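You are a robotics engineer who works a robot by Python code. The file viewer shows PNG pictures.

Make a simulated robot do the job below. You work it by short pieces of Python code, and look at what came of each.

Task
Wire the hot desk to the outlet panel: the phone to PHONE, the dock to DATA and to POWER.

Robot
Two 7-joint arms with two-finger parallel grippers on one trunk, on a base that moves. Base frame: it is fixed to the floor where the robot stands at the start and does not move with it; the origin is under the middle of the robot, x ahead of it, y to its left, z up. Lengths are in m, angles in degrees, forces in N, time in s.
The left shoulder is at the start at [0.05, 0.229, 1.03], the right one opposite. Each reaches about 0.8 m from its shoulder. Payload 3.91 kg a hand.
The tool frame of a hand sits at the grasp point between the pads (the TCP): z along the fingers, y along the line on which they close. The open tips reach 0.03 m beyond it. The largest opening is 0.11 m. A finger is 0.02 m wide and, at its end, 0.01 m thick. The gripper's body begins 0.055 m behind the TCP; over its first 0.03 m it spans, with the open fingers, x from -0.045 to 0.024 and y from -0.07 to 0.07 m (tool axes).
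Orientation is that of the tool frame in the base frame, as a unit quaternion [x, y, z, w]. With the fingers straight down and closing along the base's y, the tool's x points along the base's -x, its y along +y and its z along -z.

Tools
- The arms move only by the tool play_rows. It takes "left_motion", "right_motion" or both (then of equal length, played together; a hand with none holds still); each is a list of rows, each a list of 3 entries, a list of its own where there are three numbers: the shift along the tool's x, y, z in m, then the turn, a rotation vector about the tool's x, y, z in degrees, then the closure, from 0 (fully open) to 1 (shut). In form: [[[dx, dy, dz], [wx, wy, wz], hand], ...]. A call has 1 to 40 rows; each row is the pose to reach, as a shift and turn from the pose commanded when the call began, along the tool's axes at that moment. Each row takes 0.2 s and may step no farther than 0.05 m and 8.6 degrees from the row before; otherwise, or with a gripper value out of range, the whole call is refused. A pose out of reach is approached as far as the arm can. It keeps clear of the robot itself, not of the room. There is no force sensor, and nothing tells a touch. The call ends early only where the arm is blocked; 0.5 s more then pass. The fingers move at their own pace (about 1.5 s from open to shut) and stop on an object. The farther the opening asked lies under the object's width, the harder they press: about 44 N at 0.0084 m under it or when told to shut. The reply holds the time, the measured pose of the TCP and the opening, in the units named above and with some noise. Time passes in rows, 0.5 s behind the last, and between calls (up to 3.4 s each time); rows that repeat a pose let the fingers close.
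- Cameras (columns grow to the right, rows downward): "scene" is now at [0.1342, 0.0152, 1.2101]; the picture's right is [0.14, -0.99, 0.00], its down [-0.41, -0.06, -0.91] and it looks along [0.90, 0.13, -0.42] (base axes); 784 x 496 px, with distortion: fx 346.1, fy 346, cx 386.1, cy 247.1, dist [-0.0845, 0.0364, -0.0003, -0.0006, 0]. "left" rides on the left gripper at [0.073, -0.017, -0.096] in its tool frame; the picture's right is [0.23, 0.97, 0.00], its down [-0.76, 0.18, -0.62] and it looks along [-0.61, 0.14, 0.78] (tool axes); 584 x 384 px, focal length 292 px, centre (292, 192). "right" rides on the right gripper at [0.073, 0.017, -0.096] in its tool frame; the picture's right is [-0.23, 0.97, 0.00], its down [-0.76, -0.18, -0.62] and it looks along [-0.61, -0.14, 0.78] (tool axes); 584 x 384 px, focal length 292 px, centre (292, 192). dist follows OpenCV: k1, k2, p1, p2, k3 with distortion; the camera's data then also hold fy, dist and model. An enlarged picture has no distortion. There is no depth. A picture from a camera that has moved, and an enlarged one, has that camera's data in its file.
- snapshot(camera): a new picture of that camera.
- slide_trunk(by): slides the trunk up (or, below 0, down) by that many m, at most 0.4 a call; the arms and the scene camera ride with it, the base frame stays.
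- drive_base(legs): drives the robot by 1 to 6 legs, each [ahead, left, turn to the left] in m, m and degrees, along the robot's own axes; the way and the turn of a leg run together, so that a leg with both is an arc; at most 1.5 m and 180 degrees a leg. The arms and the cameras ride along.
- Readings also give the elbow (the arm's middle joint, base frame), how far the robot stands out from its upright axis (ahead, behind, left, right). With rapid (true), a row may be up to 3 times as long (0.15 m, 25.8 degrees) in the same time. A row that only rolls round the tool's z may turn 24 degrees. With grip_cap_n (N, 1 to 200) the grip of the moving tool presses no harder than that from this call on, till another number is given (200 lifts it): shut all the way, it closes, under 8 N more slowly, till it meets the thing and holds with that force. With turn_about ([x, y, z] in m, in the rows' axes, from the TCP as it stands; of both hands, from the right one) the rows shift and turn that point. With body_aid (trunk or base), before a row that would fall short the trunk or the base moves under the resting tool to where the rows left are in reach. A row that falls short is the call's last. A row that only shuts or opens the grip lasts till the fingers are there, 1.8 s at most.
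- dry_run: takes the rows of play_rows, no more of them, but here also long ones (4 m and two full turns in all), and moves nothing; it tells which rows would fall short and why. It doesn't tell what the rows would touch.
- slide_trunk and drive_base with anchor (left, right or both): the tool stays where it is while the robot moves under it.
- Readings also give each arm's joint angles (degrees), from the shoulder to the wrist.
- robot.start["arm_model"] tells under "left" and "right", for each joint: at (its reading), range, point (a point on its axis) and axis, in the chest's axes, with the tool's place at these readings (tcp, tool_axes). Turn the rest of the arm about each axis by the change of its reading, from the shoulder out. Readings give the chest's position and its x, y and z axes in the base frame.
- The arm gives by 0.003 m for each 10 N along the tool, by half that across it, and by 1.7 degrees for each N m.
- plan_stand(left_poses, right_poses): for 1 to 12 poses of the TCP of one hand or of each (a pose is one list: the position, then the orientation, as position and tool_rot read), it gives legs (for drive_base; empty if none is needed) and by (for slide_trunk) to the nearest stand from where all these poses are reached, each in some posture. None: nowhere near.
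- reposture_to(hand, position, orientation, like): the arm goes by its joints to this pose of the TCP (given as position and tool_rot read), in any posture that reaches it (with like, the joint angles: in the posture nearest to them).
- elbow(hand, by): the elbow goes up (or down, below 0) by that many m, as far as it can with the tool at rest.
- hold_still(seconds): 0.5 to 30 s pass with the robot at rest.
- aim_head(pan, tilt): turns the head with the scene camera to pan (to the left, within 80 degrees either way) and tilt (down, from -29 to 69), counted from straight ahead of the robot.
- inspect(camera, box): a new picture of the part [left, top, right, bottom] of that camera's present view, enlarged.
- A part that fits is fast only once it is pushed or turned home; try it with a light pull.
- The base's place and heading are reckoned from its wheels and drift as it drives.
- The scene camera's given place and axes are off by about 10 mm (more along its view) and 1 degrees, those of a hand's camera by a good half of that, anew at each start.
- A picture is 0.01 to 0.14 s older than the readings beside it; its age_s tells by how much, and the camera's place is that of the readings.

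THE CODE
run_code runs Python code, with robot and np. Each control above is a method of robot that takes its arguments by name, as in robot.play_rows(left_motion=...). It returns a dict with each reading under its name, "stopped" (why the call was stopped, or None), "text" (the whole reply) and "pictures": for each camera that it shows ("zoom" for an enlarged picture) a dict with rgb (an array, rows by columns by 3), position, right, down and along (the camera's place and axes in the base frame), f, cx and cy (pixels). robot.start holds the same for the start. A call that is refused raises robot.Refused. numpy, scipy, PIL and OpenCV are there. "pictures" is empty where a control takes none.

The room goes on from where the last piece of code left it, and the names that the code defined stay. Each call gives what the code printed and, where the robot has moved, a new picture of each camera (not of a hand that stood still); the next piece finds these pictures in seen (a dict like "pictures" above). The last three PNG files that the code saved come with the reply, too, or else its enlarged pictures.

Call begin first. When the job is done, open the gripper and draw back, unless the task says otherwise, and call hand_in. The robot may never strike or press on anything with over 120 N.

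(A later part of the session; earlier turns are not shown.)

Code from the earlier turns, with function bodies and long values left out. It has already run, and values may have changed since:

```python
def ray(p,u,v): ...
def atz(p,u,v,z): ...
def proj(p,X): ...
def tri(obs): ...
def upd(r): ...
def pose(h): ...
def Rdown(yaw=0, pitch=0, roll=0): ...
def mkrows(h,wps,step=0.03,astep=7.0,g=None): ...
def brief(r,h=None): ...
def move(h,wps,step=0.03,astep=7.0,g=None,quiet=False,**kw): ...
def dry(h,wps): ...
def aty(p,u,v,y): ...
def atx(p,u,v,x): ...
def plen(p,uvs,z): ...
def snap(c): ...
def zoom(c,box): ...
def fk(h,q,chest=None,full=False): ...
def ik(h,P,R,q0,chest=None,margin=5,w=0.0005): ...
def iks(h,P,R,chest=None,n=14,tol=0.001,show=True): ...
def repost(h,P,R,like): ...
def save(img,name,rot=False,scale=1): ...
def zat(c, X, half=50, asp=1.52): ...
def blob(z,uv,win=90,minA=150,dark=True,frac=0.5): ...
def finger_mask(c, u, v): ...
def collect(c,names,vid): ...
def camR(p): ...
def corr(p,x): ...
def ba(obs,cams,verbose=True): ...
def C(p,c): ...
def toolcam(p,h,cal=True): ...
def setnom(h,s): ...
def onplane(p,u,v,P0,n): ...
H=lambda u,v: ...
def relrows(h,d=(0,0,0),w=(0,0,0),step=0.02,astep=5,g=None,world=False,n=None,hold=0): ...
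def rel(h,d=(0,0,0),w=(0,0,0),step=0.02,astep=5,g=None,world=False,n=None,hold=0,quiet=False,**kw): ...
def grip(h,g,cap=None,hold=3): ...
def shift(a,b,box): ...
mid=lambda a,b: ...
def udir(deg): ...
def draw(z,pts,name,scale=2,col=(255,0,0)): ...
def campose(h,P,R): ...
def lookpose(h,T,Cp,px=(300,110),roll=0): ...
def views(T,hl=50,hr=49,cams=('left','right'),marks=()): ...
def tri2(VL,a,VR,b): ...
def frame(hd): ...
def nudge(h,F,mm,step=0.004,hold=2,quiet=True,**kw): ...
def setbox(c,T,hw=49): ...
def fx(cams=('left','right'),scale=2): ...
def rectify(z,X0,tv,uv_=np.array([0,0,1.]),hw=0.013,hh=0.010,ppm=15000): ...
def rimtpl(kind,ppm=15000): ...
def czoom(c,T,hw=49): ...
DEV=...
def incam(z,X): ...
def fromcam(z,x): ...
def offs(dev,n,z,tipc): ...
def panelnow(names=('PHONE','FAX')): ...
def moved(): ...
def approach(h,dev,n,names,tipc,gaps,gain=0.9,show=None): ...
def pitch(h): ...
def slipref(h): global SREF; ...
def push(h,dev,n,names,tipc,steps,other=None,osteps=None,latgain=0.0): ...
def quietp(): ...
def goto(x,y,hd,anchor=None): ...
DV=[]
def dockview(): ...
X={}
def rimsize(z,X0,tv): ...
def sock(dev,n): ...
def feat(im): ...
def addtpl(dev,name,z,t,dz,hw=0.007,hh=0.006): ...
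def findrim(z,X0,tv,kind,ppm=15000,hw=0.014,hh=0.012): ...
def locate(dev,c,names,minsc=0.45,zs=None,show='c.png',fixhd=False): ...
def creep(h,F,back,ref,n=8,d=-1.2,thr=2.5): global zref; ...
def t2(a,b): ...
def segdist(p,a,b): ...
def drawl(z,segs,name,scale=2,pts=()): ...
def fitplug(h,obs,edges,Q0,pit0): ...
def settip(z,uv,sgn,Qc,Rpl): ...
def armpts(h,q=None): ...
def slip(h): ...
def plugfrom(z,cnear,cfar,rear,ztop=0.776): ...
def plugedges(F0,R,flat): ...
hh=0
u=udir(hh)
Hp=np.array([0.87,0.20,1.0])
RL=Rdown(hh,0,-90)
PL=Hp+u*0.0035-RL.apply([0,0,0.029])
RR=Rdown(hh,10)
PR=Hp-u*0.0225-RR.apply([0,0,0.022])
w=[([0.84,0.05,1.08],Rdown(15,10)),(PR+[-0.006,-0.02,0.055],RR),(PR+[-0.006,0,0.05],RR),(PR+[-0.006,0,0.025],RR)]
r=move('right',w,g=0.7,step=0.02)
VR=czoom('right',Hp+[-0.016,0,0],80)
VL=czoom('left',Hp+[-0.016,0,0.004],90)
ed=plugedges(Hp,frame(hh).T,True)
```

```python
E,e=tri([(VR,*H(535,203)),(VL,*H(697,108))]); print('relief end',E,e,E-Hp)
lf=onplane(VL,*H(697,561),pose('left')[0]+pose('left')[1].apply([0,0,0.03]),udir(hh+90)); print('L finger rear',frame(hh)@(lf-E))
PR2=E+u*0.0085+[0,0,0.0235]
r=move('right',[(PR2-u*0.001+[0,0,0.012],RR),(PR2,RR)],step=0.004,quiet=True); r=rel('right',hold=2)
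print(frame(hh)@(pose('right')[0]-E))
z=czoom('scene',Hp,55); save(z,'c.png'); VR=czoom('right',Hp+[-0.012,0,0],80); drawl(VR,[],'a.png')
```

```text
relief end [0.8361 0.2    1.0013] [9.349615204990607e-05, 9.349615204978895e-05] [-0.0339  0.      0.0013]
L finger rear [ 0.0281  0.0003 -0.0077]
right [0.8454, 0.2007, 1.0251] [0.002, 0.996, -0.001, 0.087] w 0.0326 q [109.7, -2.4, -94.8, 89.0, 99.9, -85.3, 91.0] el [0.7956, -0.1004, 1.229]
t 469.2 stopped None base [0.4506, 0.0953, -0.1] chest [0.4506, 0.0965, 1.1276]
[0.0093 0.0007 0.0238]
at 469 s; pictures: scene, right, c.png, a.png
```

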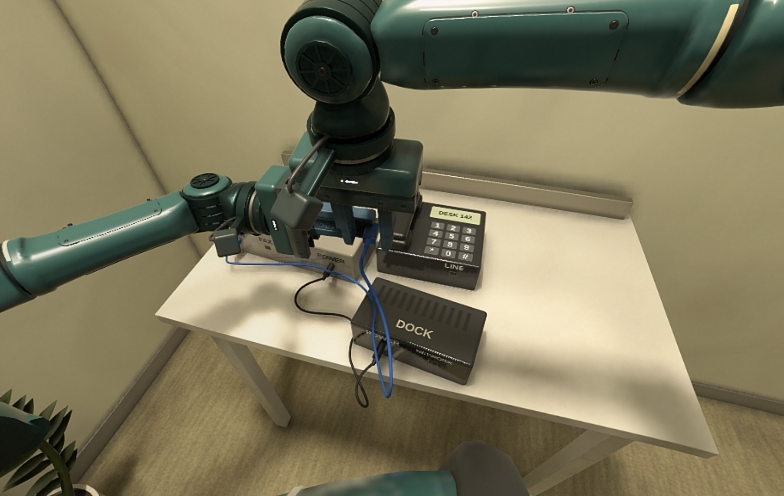

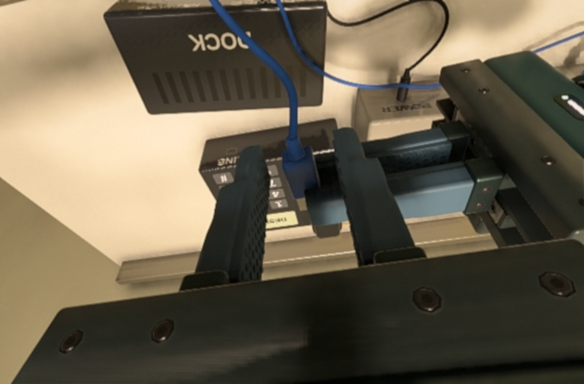

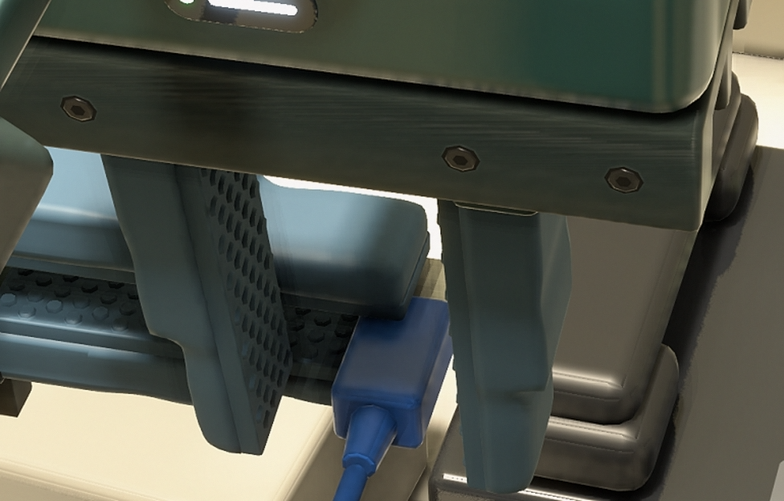

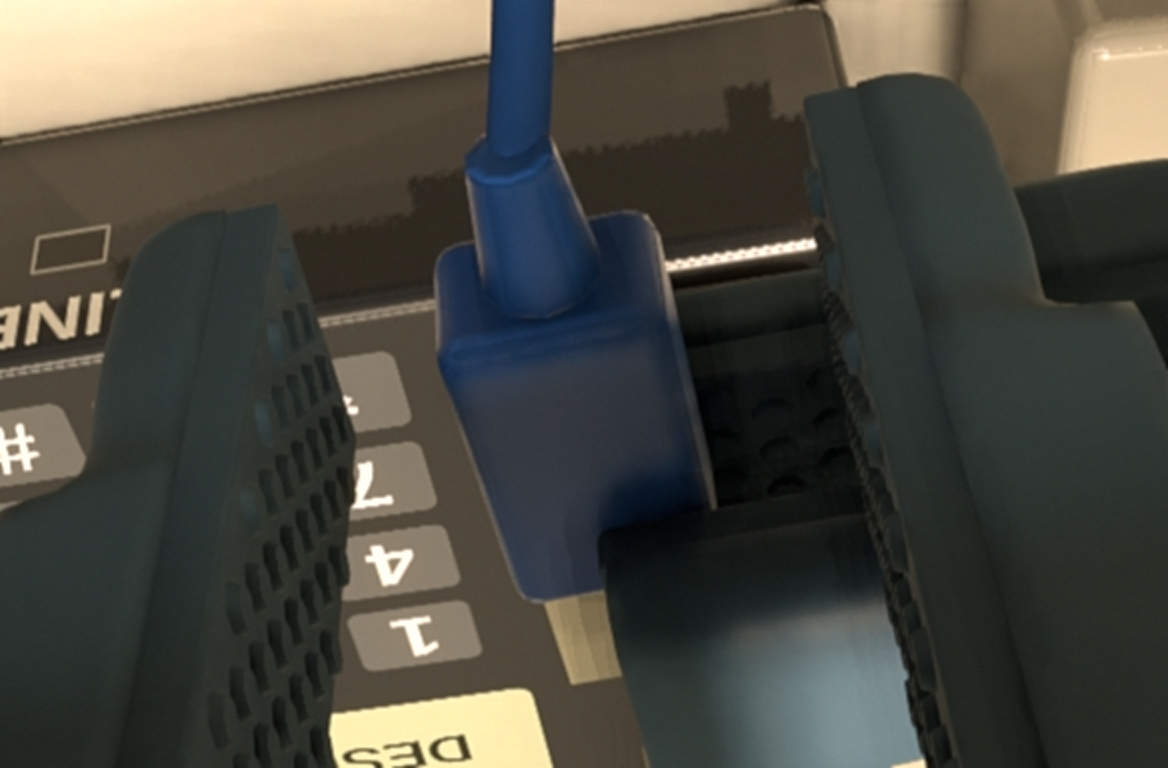

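```python
r=rel('right',[0,-0.0008,0],hold=1,quiet=True)
r=grip('right',1.0,cap=200,hold=4)
r=grip('left',0.7,hold=3)
r=rel('left',frame(hh).T@[0.004,0.03,0],world=True,step=0.008,quiet=True)
r=rel('left',frame(hh).T@[0.005,0.03,0],world=True,step=0.015,g=0.3); upd(robot.hold_still(seconds=0.7))
Tq=E+u*0.040
VL=czoom('left',Tq,60); drawl(VL,[],'b.png')
VR=czoom('right',Tq,49); drawl(VR,[],'a.png')
```

```text
right [0.8461, 0.1985, 1.0221] [0.002, 0.996, -0.001, 0.087] w 0.0139 q [109.6, -2.2, -94.8, 89.2, 99.7, -85.1, 91.0] el [0.7889, -0.0988, 1.2293]
t 471.7 stopped None base [0.4506, 0.0953, -0.1] chest [0.4506, 0.0965, 1.1276]
left [0.8738, 0.2301, 1.0012] [0.0, -0.707, 0.707, 0.002] w 0.0327 q [48.2, 61.5, -60.8, 104.5, 162.7, -51.7, -4.6] el [0.6279, 0.5918, 1.0248]
t 473.1 stopped None base [0.4506, 0.0953, -0.1] chest [0.4506, 0.0965, 1.1276]
left [0.8818, 0.2904, 1.0007] [0.0, -0.706, 0.708, 0.002] w 0.0774 q [37.1, 62.6, -44.7, 97.9, 158.7, -63.9, -1.1] el [0.602, 0.5945, 1.013]
t 476.0 stopped None base [0.4506, 0.0953, -0.1] chest [0.4506, 0.0965, 1.1275]
at 477 s; pictures: scene, right, left, b.png, a.png
```

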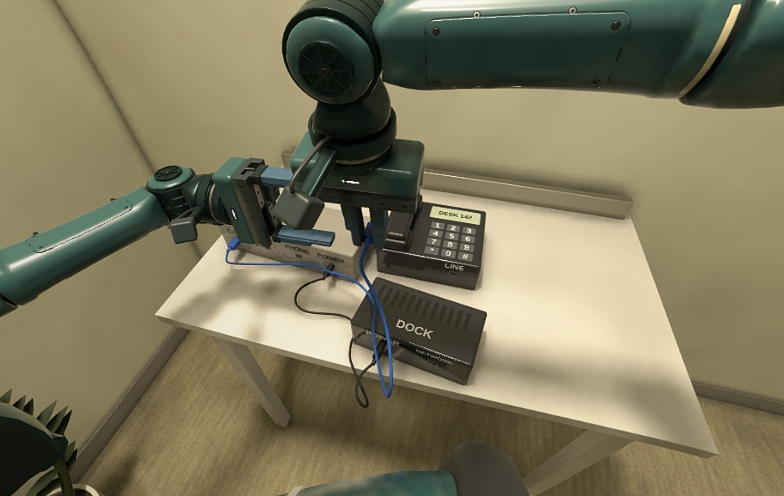

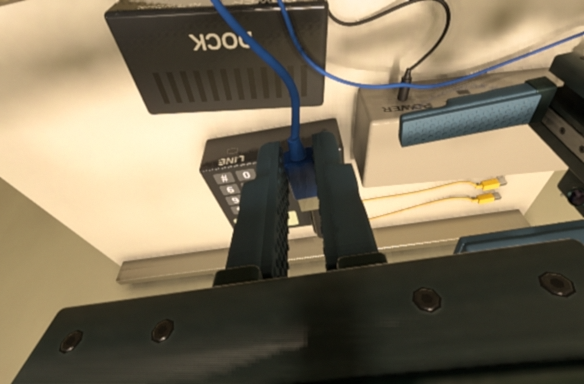

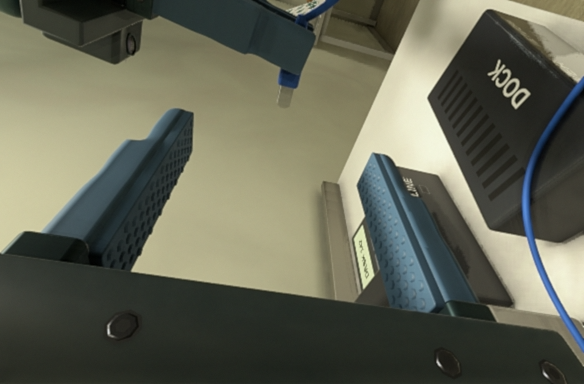

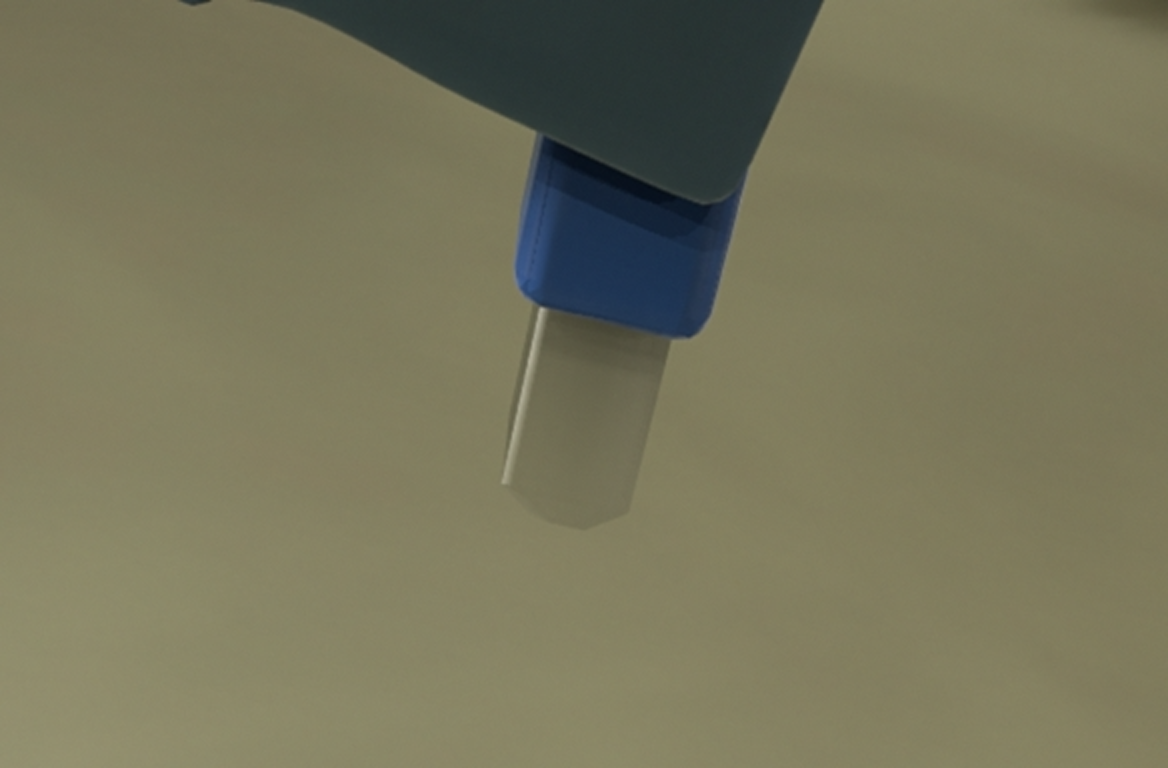

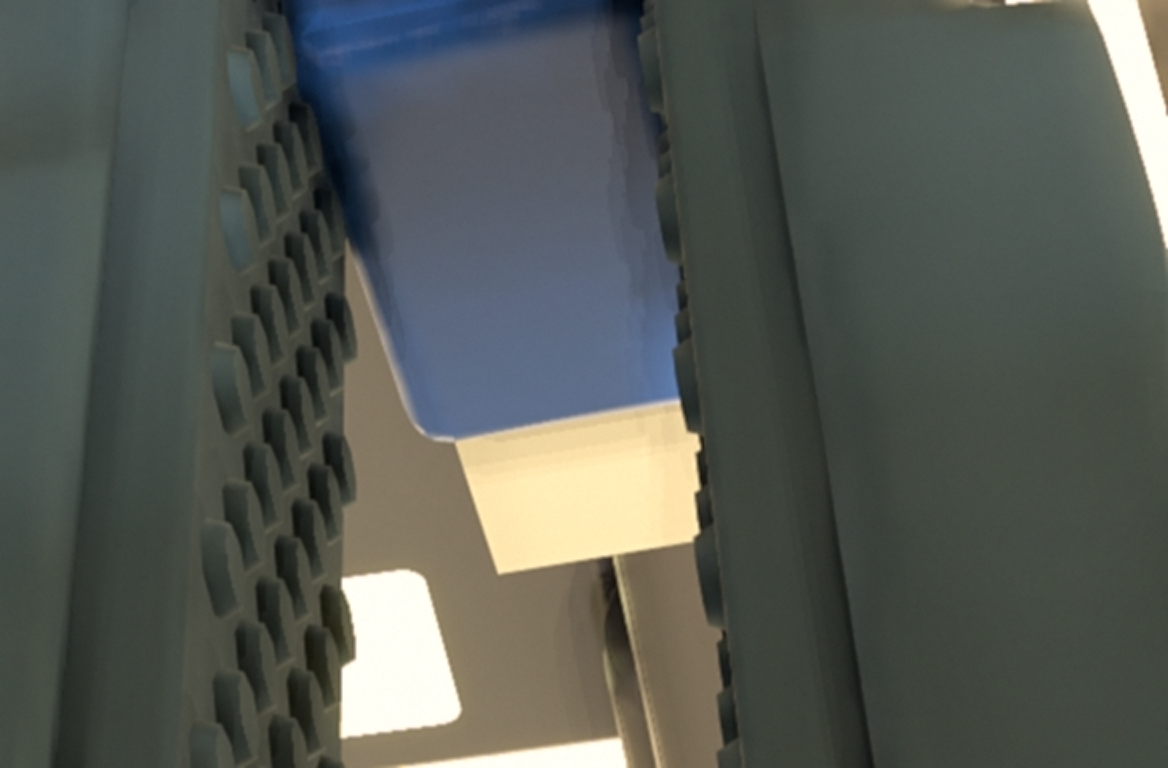

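```python
Qc,Rpl,gp=fitplug('right',[(VL,(502,483),(1,1)),(VL,(628,513),(1,-1)),(VR,(499,574),(-1,1))],[(VL,(670,342),(1,-1)),(VL,(538,308),(1,1))],Tq,10)
TIPC=settip(VR,(499,574),(-1,1),Qc,Rpl); P,R=pose('right'); TIPT=R.inv().apply(Qc+Rpl.apply([0.002,0,0])-P); print(TIPC,TIPT)
w=[([0.93,0.36,1.03],Rdown(-30,0,-45)),([0.97,0.36,1.03],Rdown(-100,10))]
dry('left',w); r=move('left',w,g=0.55)
DEV['dock']['o']=np.array([0.8135,0.107,0.8005]); DEV['dock']['hd']=-10.8
FD=frame(-10.8); Ri=Rdown(-10.8,gp+0.7); Pi=sock('dock','NET')-FD[0]*0.035-Ri.apply(TIPT)
w=[([0.76,0.14,0.97],Ri),(Pi+[-0.005,0,0.06],Ri),(Pi,Ri)]
dry('right',w+[(Pi+FD[0]*0.055,Ri)]); r=move('right',w,step=0.012)
```

```text
Q [0.8817 0.2001 1.0018] in tool [-0.0313  0.0017  0.0284] grip pitch 9.464906357955904 res [-4.3  2.8 -3.7  3.6 -3.5 -8.7  1.4  1.5]
[0.0115 0.008  0.1631] [-0.0333  0.0017  0.0287]
every row is in reach
left [0.9702, 0.3575, 1.0292] [0.764, 0.64, -0.065, 0.055] w 0.0494 q [88.2, 46.3, -71.4, 81.9, 95.4, -102.6, -62.9] el [0.7296, 0.5346, 1.13]
t 481.2 stopped None base [0.4506, 0.0953, -0.1] chest [0.4508, 0.0971, 1.131]
every row is in reach
right [0.739, 0.121, 0.8227] [0.092, 0.992, -0.006, 0.09] w 0.0139 q [96.5, 0.7, -118.2, 117.8, 73.6, -68.6, 131.7] el [0.8125, -0.1167, 1.1512]
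t 486.5 stopped None base [0.4506, 0.0953, -0.1] chest [0.4515, 0.097, 1.1262]
at 486 s; pictures: scene, right, left
```

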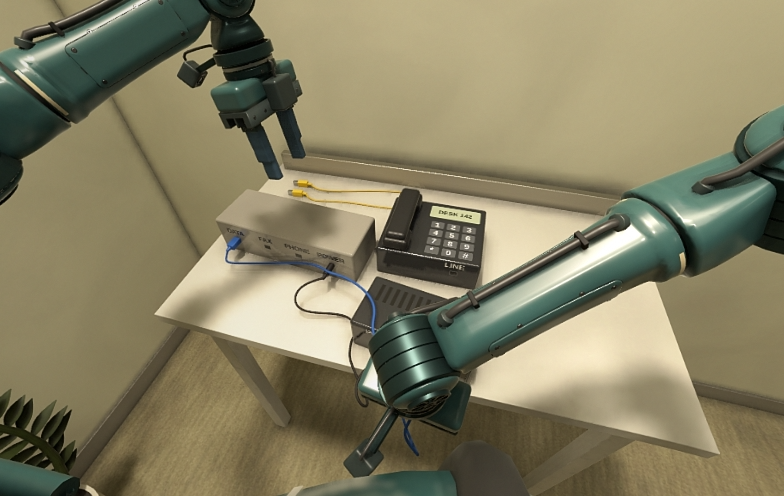

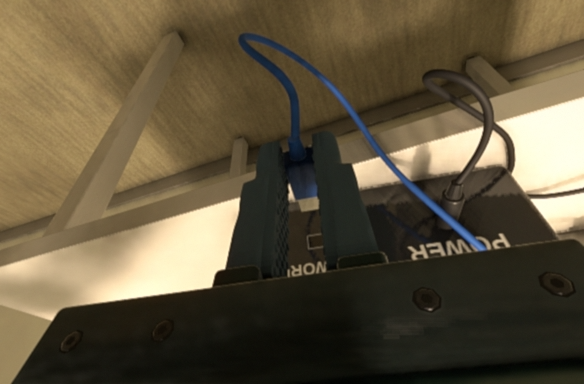

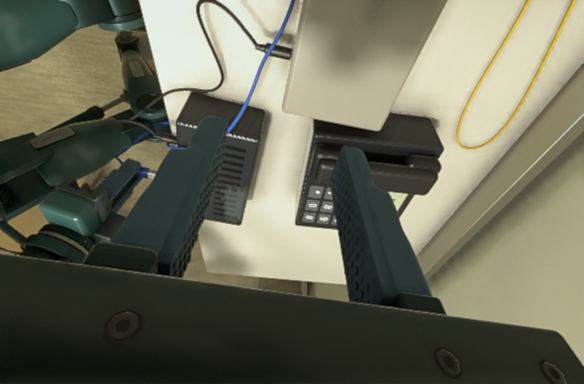

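```python
cur=(DEV['dock']['o'].copy(),DEV['dock']['hd'])
DEV['dock']['o']=X['NET'].copy() if isinstance(X,dict) else np.array([0.8141,0.1072,0.8]); DEV['dock']['hd']=-10.55
v=DV[4]; locate('dock','left',['NET','DPOW'],zs={n:v[n][0] for n in v},show=None)
addtpl('dock','dW2',v['DPOW'][0],0.0799,0.018)
DEV['dock']['o'],DEV['dock']['hd']=cur
r=nudge('right',FD,[18,0,0],step=0.004); brief(r,'right')
try:
    zs=locate('dock','right',['NET','dR','dW2','dP'],minsc=0.4); print(offs('dock','NET',zs['NET'],TIPC))
except RuntimeError as e: print(e)
z=czoom('right',sock('dock','NET')); draw(z,[sock('dock','NET'),fromcam(z,TIPC)],'a.png')
```

```text
dock [0.8141 0.1072 0.8   ] -10.55 [('NET', 0.86), ('DPOW', 0.69)] res [-0. -0.  0.  0.]
right [0.7569, 0.116, 0.8243] [0.092, 0.992, -0.006, 0.09] w 0.0139 q [96.8, 2.7, -118.4, 116.2, 74.2, -67.8, 128.0] el [0.8116, -0.1275, 1.1519]
t 487.9 stopped None base [0.4506, 0.0953, -0.1] chest [0.4516, 0.0972, 1.1262]
dock [0.8127 0.1046 0.8012] -10.62 [('NET', 0.6), ('dR', 0.98), ('dW2', 0.97), ('dP', 0.93)] res [-0.  -0.   0.1  0.1  0.1  0.  -0.1 -0.1]
[19.0034 -1.2121 -0.5698]
at 488 s; pictures: scene, right, c.png, a.png
```

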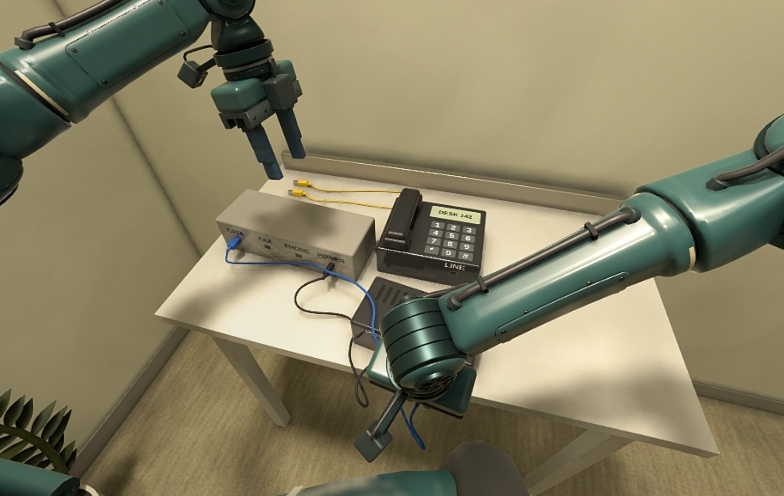

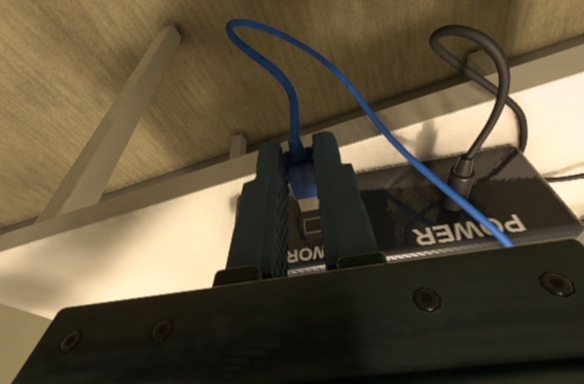

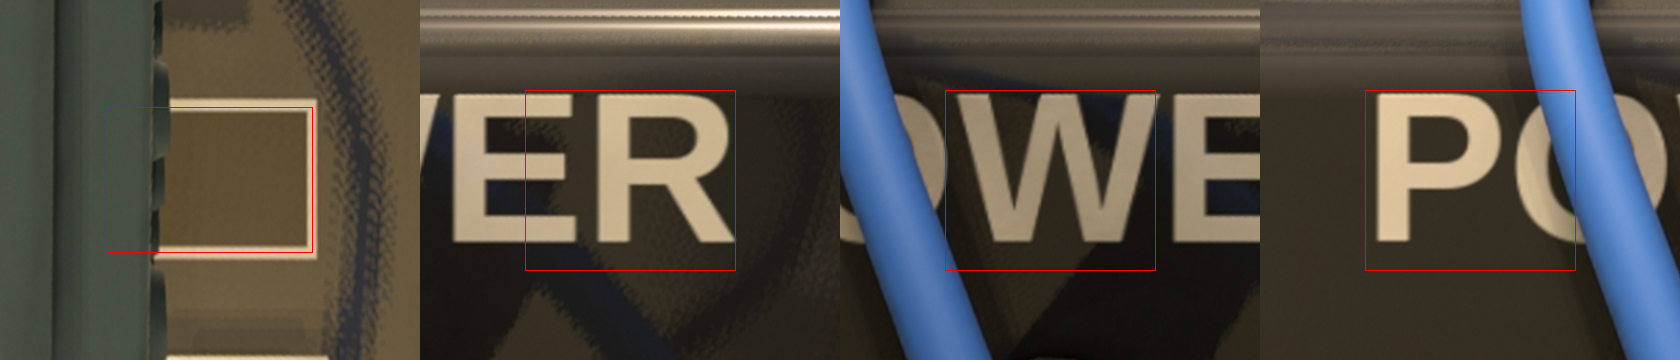

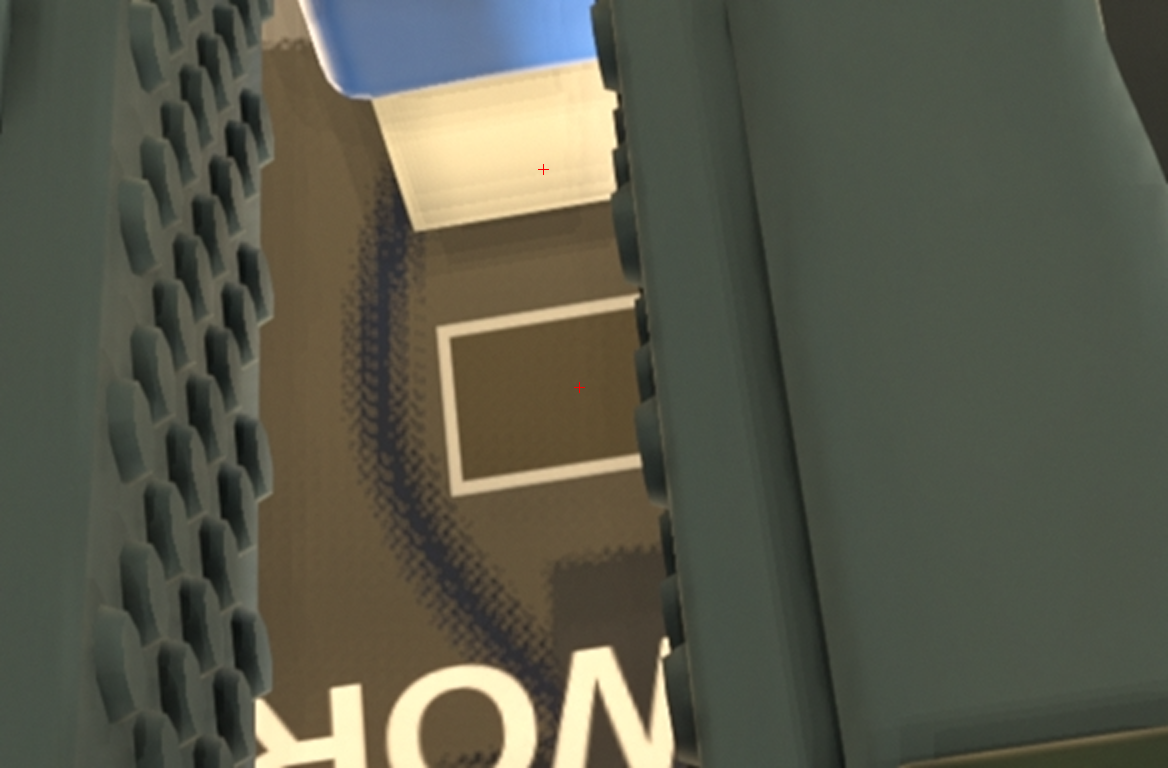

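```python
hd=DEV['dock']['hd']; FD=frame(hd)
back=sock('dock','NET')+FD[0]*0.10
Rb=Rdown(hd-180,4); Pb=back+FD[0]*0.018; Pb[2]=0.822
w=[([0.97,0.2,1.0],Rdown(-150,4)),(Pb+[0.004,0,0.14],Rb),(Pb+[0.002,0,0.06],Rb)]
dry('left',w+[(Pb,Rb)])
r=move('left',w)
RG=C(snap('left'),'left')
draw(RG,[back+FD[1]*t+[0,0,dz] for t in(-0.05,0,0.05,0.13) for dz in(-0.037,0.029)],'a.png')
```

```text
every row is in reach
left [0.9304, 0.0826, 0.8815] [0.995, -0.092, -0.033, -0.006] w 0.0494 q [80.5, 7.4, -86.7, 74.4, 83.4, -91.8, -124.0] el [0.8062, 0.3472, 1.0764]
t 491.8 stopped None base [0.4506, 0.0953, -0.1] chest [0.4516, 0.0971, 1.1258]
at 492 s; pictures: scene, left, a.png
```

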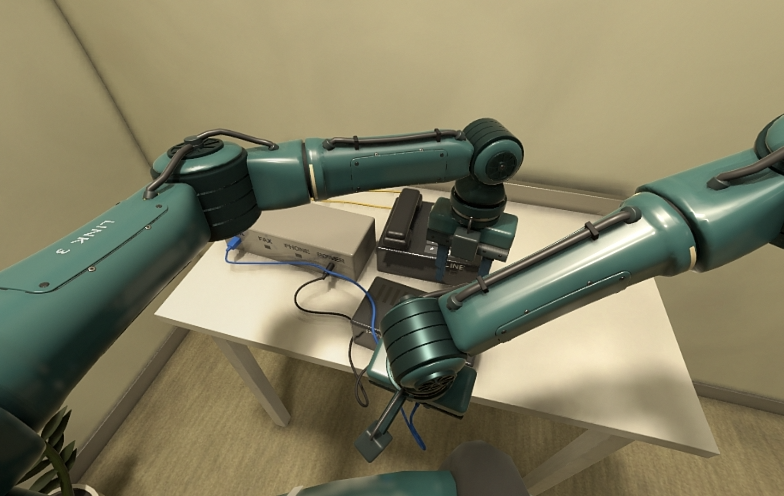

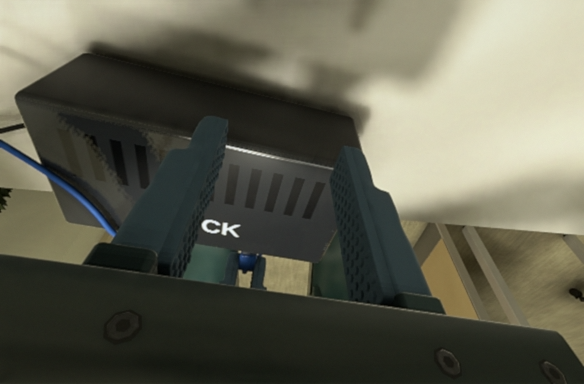

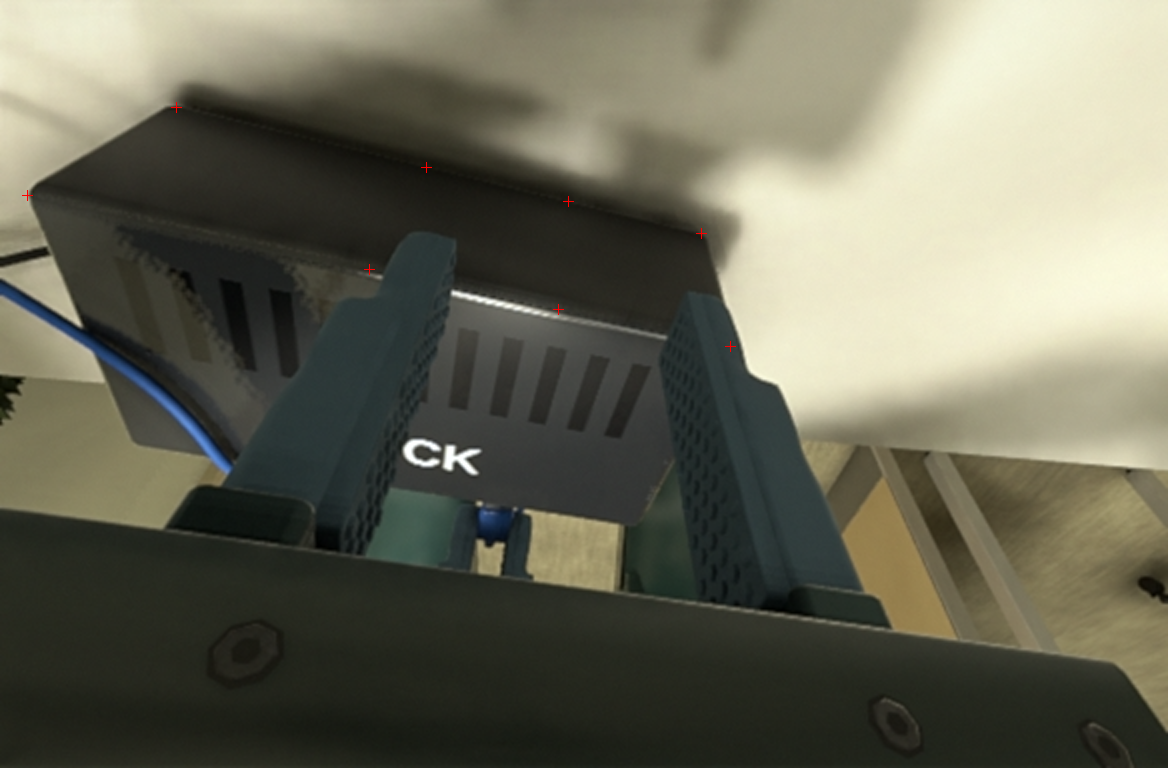

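```python
r=move('left',[(Pb,Rb)],step=0.012)
creep('left',FD,back,sock('dock','dR'),n=9,thr=2.5)
def ori(h):
    M=pose(h)[1].as_matrix(); return 'yaw %.2f roll %.2f pitch %.2f'%(np.degrees(np.arctan2(-M[1,0],-M[0,0])),np.degrees(np.arcsin(M[2,1])),pitch(h))
print(ori('right'),gp)
DN=['dR','dW2','dP']
o,zs=approach('right','dock','NET',DN+['NET'],TIPC,[10,5])
o,zs=approach('right','dock','NET',DN,TIPC,[2],show='c.png')
z=czoom('right',sock('dock','NET')); draw(z,[sock('dock','NET'),fromcam(z,TIPC)],'a.png')
```

```text
left [0.9296, 0.0838, 0.821] [0.995, -0.093, -0.037, -0.005] w 0.0494 q [74.9, 6.8, -89.3, 71.3, 79.5, -86.8, -126.0] el [0.7992, 0.3442, 1.0449]
t 493.2 stopped None base [0.4506, 0.0953, -0.1] chest [0.4516, 0.0972, 1.1258]
0 [16.7  1.5 18.5] 4.27 [ 0.21 -0.01]
1 [16.3  1.5 20. ] 4.27 [ 0.23 -0.05]
2 [14.4  1.6 19.3] 4.27 [0.07 0.04]
3 [15.   0.1 19.6] 4.27 [0.16 0.07]
4 [14.2  1.5 21.9] 4.04 [ 1.9  -1.97]
5 [11.7  1.  21. ] 4.04 [  6.01 -11.48]
yaw -10.62 roll 0.27 pitch 10.34 9.464906357955904
dock [0.8106 0.1052 0.8011] -10.86 [('dR', 0.98), ('dW2', 0.97), ('dP', 0.93), ('NET', 0.6)] res [ 0.1  0.4 -0.   0.  -0.  -0.2 -0.  -0.2]
  off [16.9451 -0.905  -0.4568]
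dock [0.8115 0.1054 0.8013] -10.88 [('dR', 0.98), ('dW2', 0.97), ('dP', 0.93), ('NET', 0.5)] res [ 0.3  0.3  0.1  0.  -0.3 -0.3 -0.1 -0.1]
  off [ 8.2357 -0.5423 -0.0123]
dock [0.8109 0.106  0.8011] -11.06 [('dR', 0.98), ('dW2', 0.97), ('dP', 0.93)] res [-0.1  0.   0.1  0.  -0.1 -0. ]
  off [ 5.3314 -0.1639  0.2797]
dock [0.8109 0.106  0.8011] -11.04 [('dR', 0.98), ('dW2', 0.97), ('dP', 0.93)] res [-0.1  0.   0.1  0.  -0.1 -0. ]
  off [ 5.4    -0.149   0.2581]
dock [0.8121 0.1052 0.8011] -10.96 [('dR', 0.98), ('dW2', 0.98), ('dP', 0.92)] res [-0.   0.   0.1 -0.  -0.   0. ]
  off [1.9456 0.7789 0.5226]
at 502 s; pictures: scene, right, left, c.png, a.png
```

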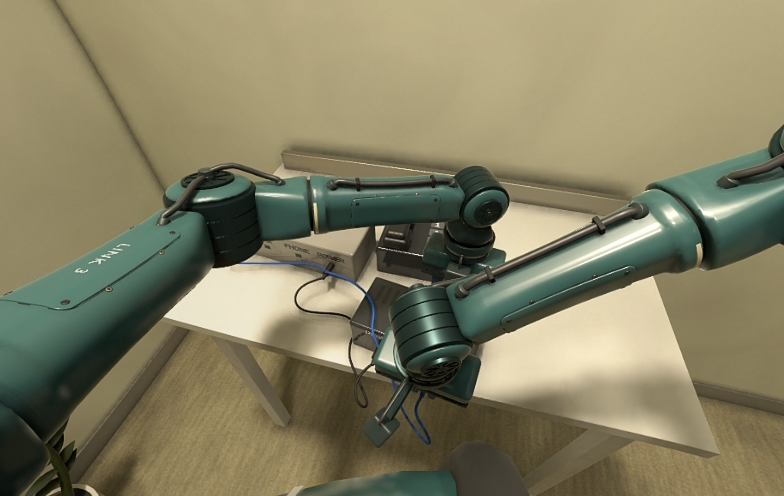

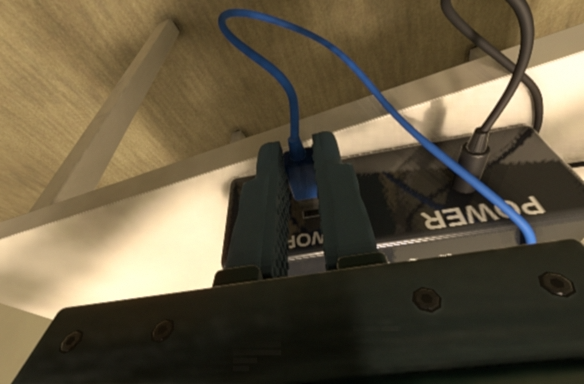

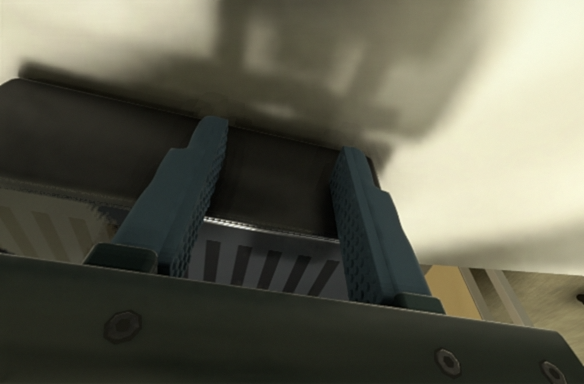

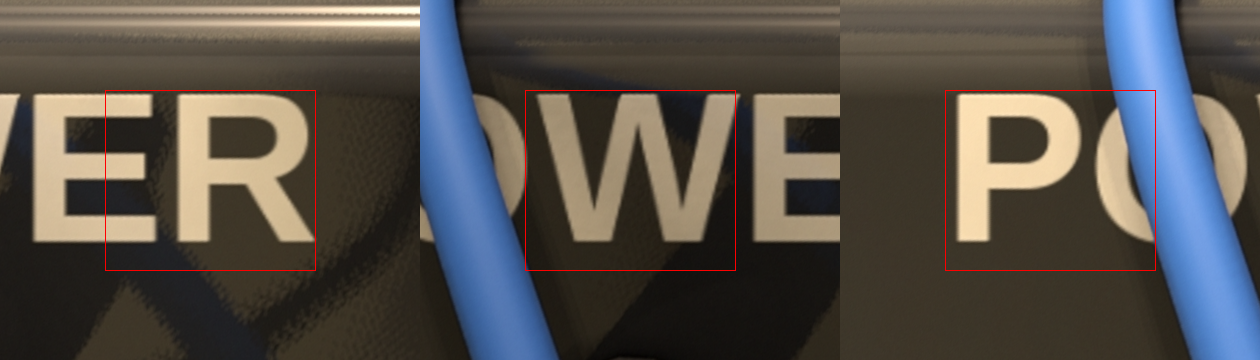

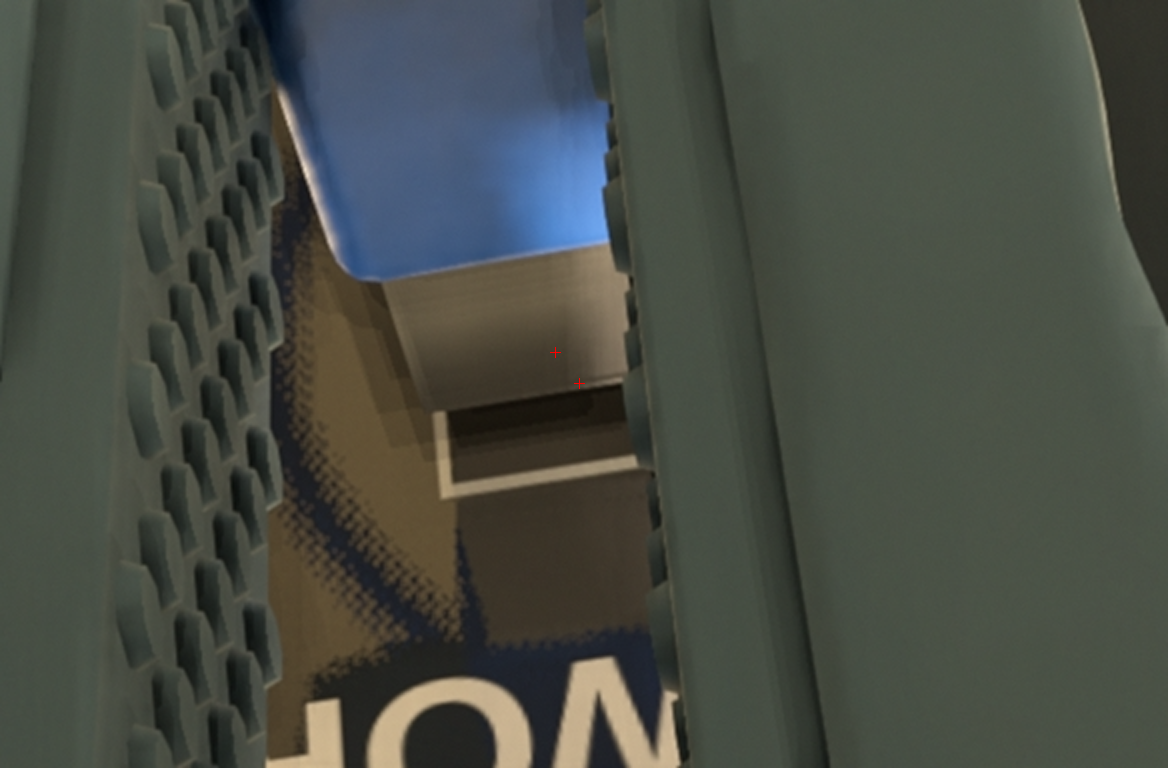

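```python
print(pose('right'),pose('left'))
```

```text
(array([0.7701, 0.112 , 0.8225]), Rotation.from_matrix(array([[-0.9669,  0.1835,  0.1773],
                            [ 0.1813,  0.983 , -0.0284],
                            [-0.1795,  0.0047, -0.9837]]))) (array([0.9227, 0.085 , 0.8221]), Rotation.from_matrix(array([[ 0.9799, -0.1873, -0.0689],
                            [-0.1868, -0.9823,  0.0145],
                            [-0.0704, -0.0014, -0.9975]])))
at 502 s; pictures: none, as the robot has not moved
```

```python
slipref('right')
o=push('right','dock','NET',DN,TIPC,[[2,0.7,0.5],2,2,2],other='left',osteps=[0,0.5,1,1])
```

```text
[2.  0.7 0.5] off [-0.26 -1.08 -0.7 ] hd -10.97 sock [777.6 257.8 801.5] pitch 10.34 slip [ 0.03 -0.06] other [889.7 258.9 822. ] 4.05 
[2. 0. 0.] off [-3.02 -0.89  0.23] hd -11.22 sock [776.1 258.  801.1] pitch 10.23 slip [-0.04 -0.03] other [889.7 259.1 822.4] 4.04 
[2. 0. 0.] off [-4.39 -0.58  0.17] hd -11.13 sock [775.9 257.8 800.5] pitch 9.9 slip [-0.05 -0.02] other [889.2 259.2 822.8] 3.79 
[2. 0. 0.] off [-6.   -0.55  0.14] hd -10.93 sock [775.9 258.4 801. ] pitch 9.89 slip [-0.06 -0.01] other [887.9 258.6 823.1] 3.80
at 505 s; pictures: scene, right, 1296_zoom.png, 1298_zoom.png, 1299_zoom.png
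```

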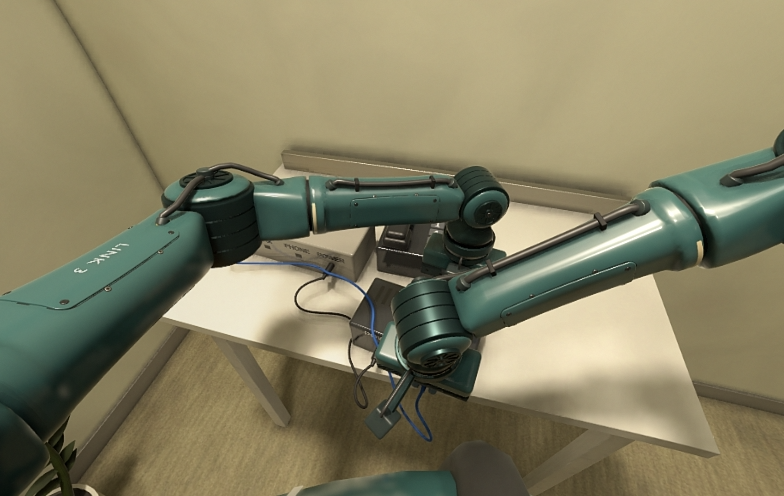

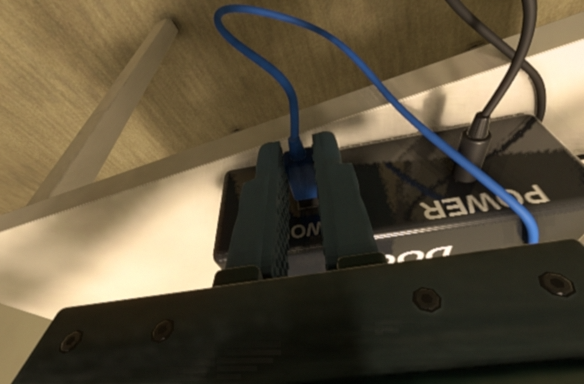

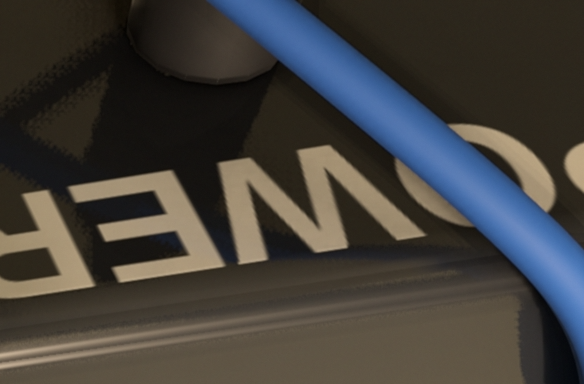

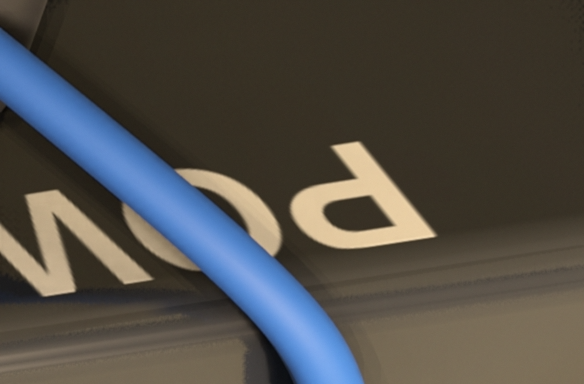

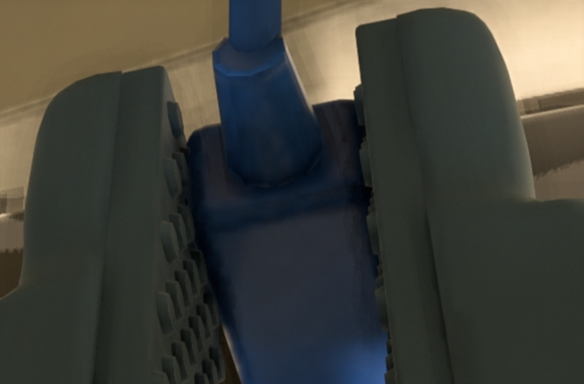

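```python
o=push('right','dock','NET',DN,TIPC,[2,2,2,2],other='left',osteps=[1,1,1,1])
```

```text
[2. 0. 0.] off [-7.31 -0.41 -0.01] hd -10.81 sock [775.5 257.4 801.9] pitch 9.89 slip [-0.05 -0.03] other [887.  257.9 822.5] 3.67 
[2. 0. 0.] off [-8.36 -0.43 -0.  ] hd -10.63 sock [775.1 256.6 802.4] pitch 9.65 slip [-0.05 -0.01] other [887.  258.1 822.7] 3.57 
[2. 0. 0.] off [-9.07 -0.48  0.06] hd -10.7 sock [775.2 257.  802.1] pitch 9.54 slip [-0.09 -0.01] other [886.9 258.6 822.9] 3.23 
[2. 0. 0.] off [-12.06  -0.65   0.38] hd -10.91 sock [774.1 256.8 802.1] pitch 9.53 slip [-0.39 -0.43] other [886.7 258.4 823.1] 3.23
at 509 s; pictures: scene, right, 1329_zoom.png, 1331_zoom.png, 1332_zoom.png
```

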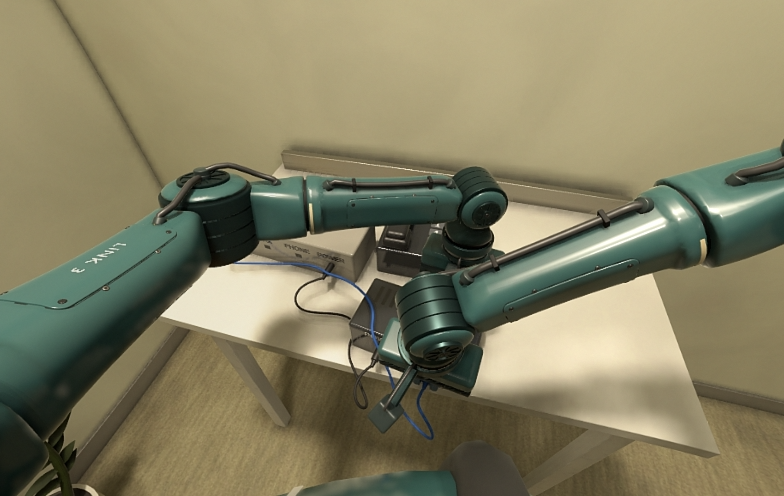

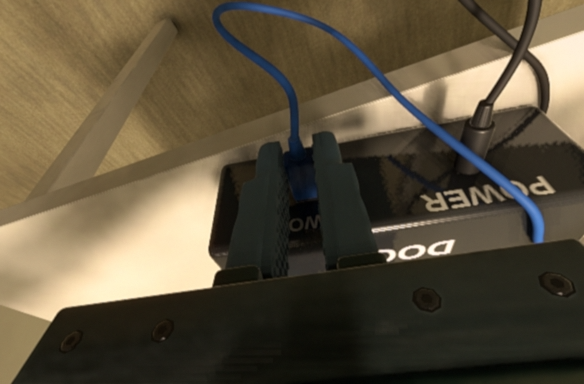

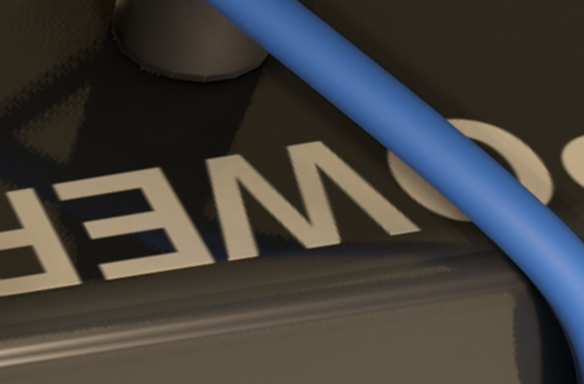

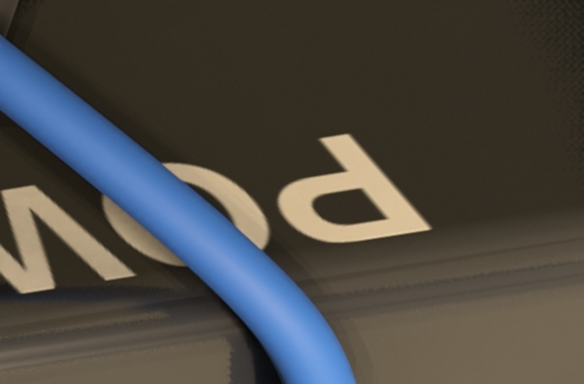

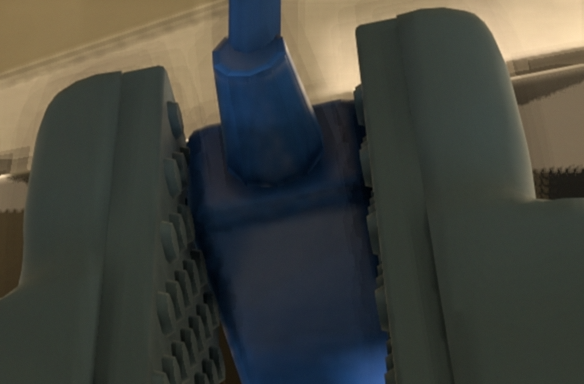

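```python
o=push('right','dock','NET',DN,TIPC,[1.5,1.5],other='left',osteps=[1,1])
```

```text
[1.5 0.  0. ] off [-13.96  -0.58   0.42] hd -10.8 sock [773.6 257.1 801.6] pitch 9.31 slip [-1.   -1.59] other [886.5 258.5 822.8] 3.23 
[1.5 0.  0. ] off [-13.98  -0.57   0.42] hd -10.81 sock [773.6 257.1 801.6] pitch 9.32 slip [-1.05 -1.72] other [886.9 258.  824.8] 3.00
at 511 s; pictures: scene, 1346_zoom.png, 1348_zoom.png, 1349_zoom.png
```

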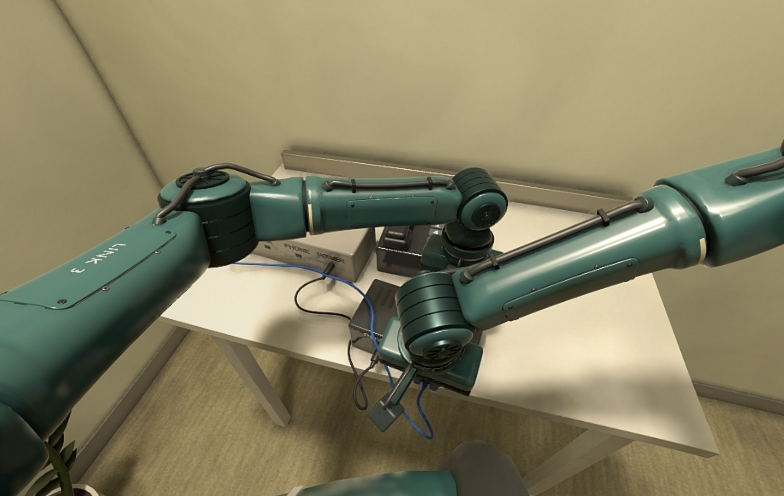

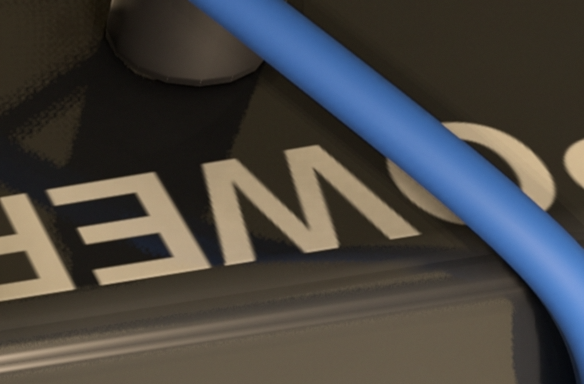

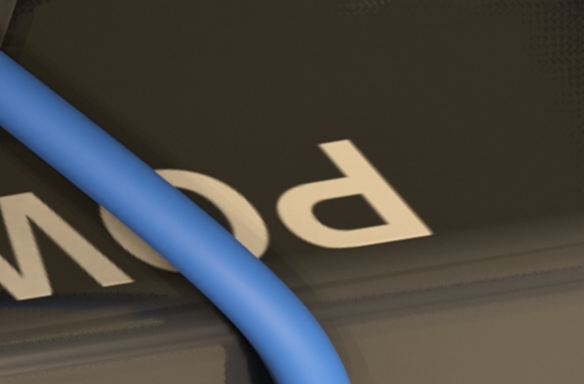

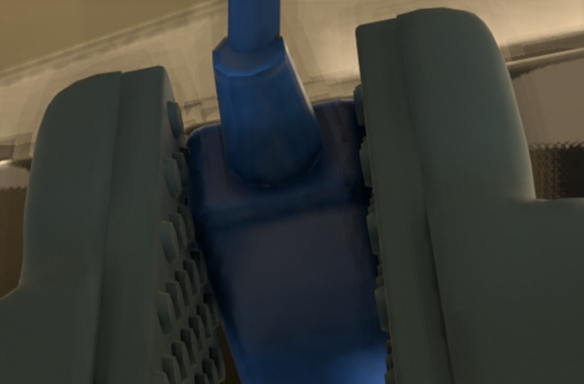

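```python
o=push('right','dock','NET',DN,TIPC,[-3,-3,-0.5],other='left',osteps=[-3,-4,-5])
o=push('right','dock','NET',DN,TIPC,[-2,-2])
```

```text
[-3.  0.  0.] off [-13.97  -0.55   0.33] hd -10.65 sock [773.4 255.8 802. ] pitch 9.55 slip [-1.4  -2.89] other [887.6 255.7 824.1] 3.68 
[-3.  0.  0.] off [-13.9   -0.49   0.19] hd -10.42 sock [774.1 255.  801. ] pitch 9.9 slip [-2.11 -4.68] other [888.  256.5 822.4] 4.37 
[-0.5  0.   0. ] off [-13.95  -0.55   0.23] hd -10.74 sock [774.4 255.5 801.4] pitch 10.12 slip [-2.18 -5.27] other [894.3 258.3 821.2] 4.27 
[-2.  0.  0.] off [-14.17  -0.7    0.44] hd -11.21 sock [773.4 255.7 799.8] pitch 10.12 slip [-2.13 -5.11]  
[-2.  0.  0.] off [-13.71  -0.58   0.13] hd -11.58 sock [770.7 255.  801.3] pitch 10.12 slip [-1.99 -4.5 ]
at 517 s; pictures: scene, right, left, 1387_zoom.png, 1389_zoom.png, 1390_zoom.png
```

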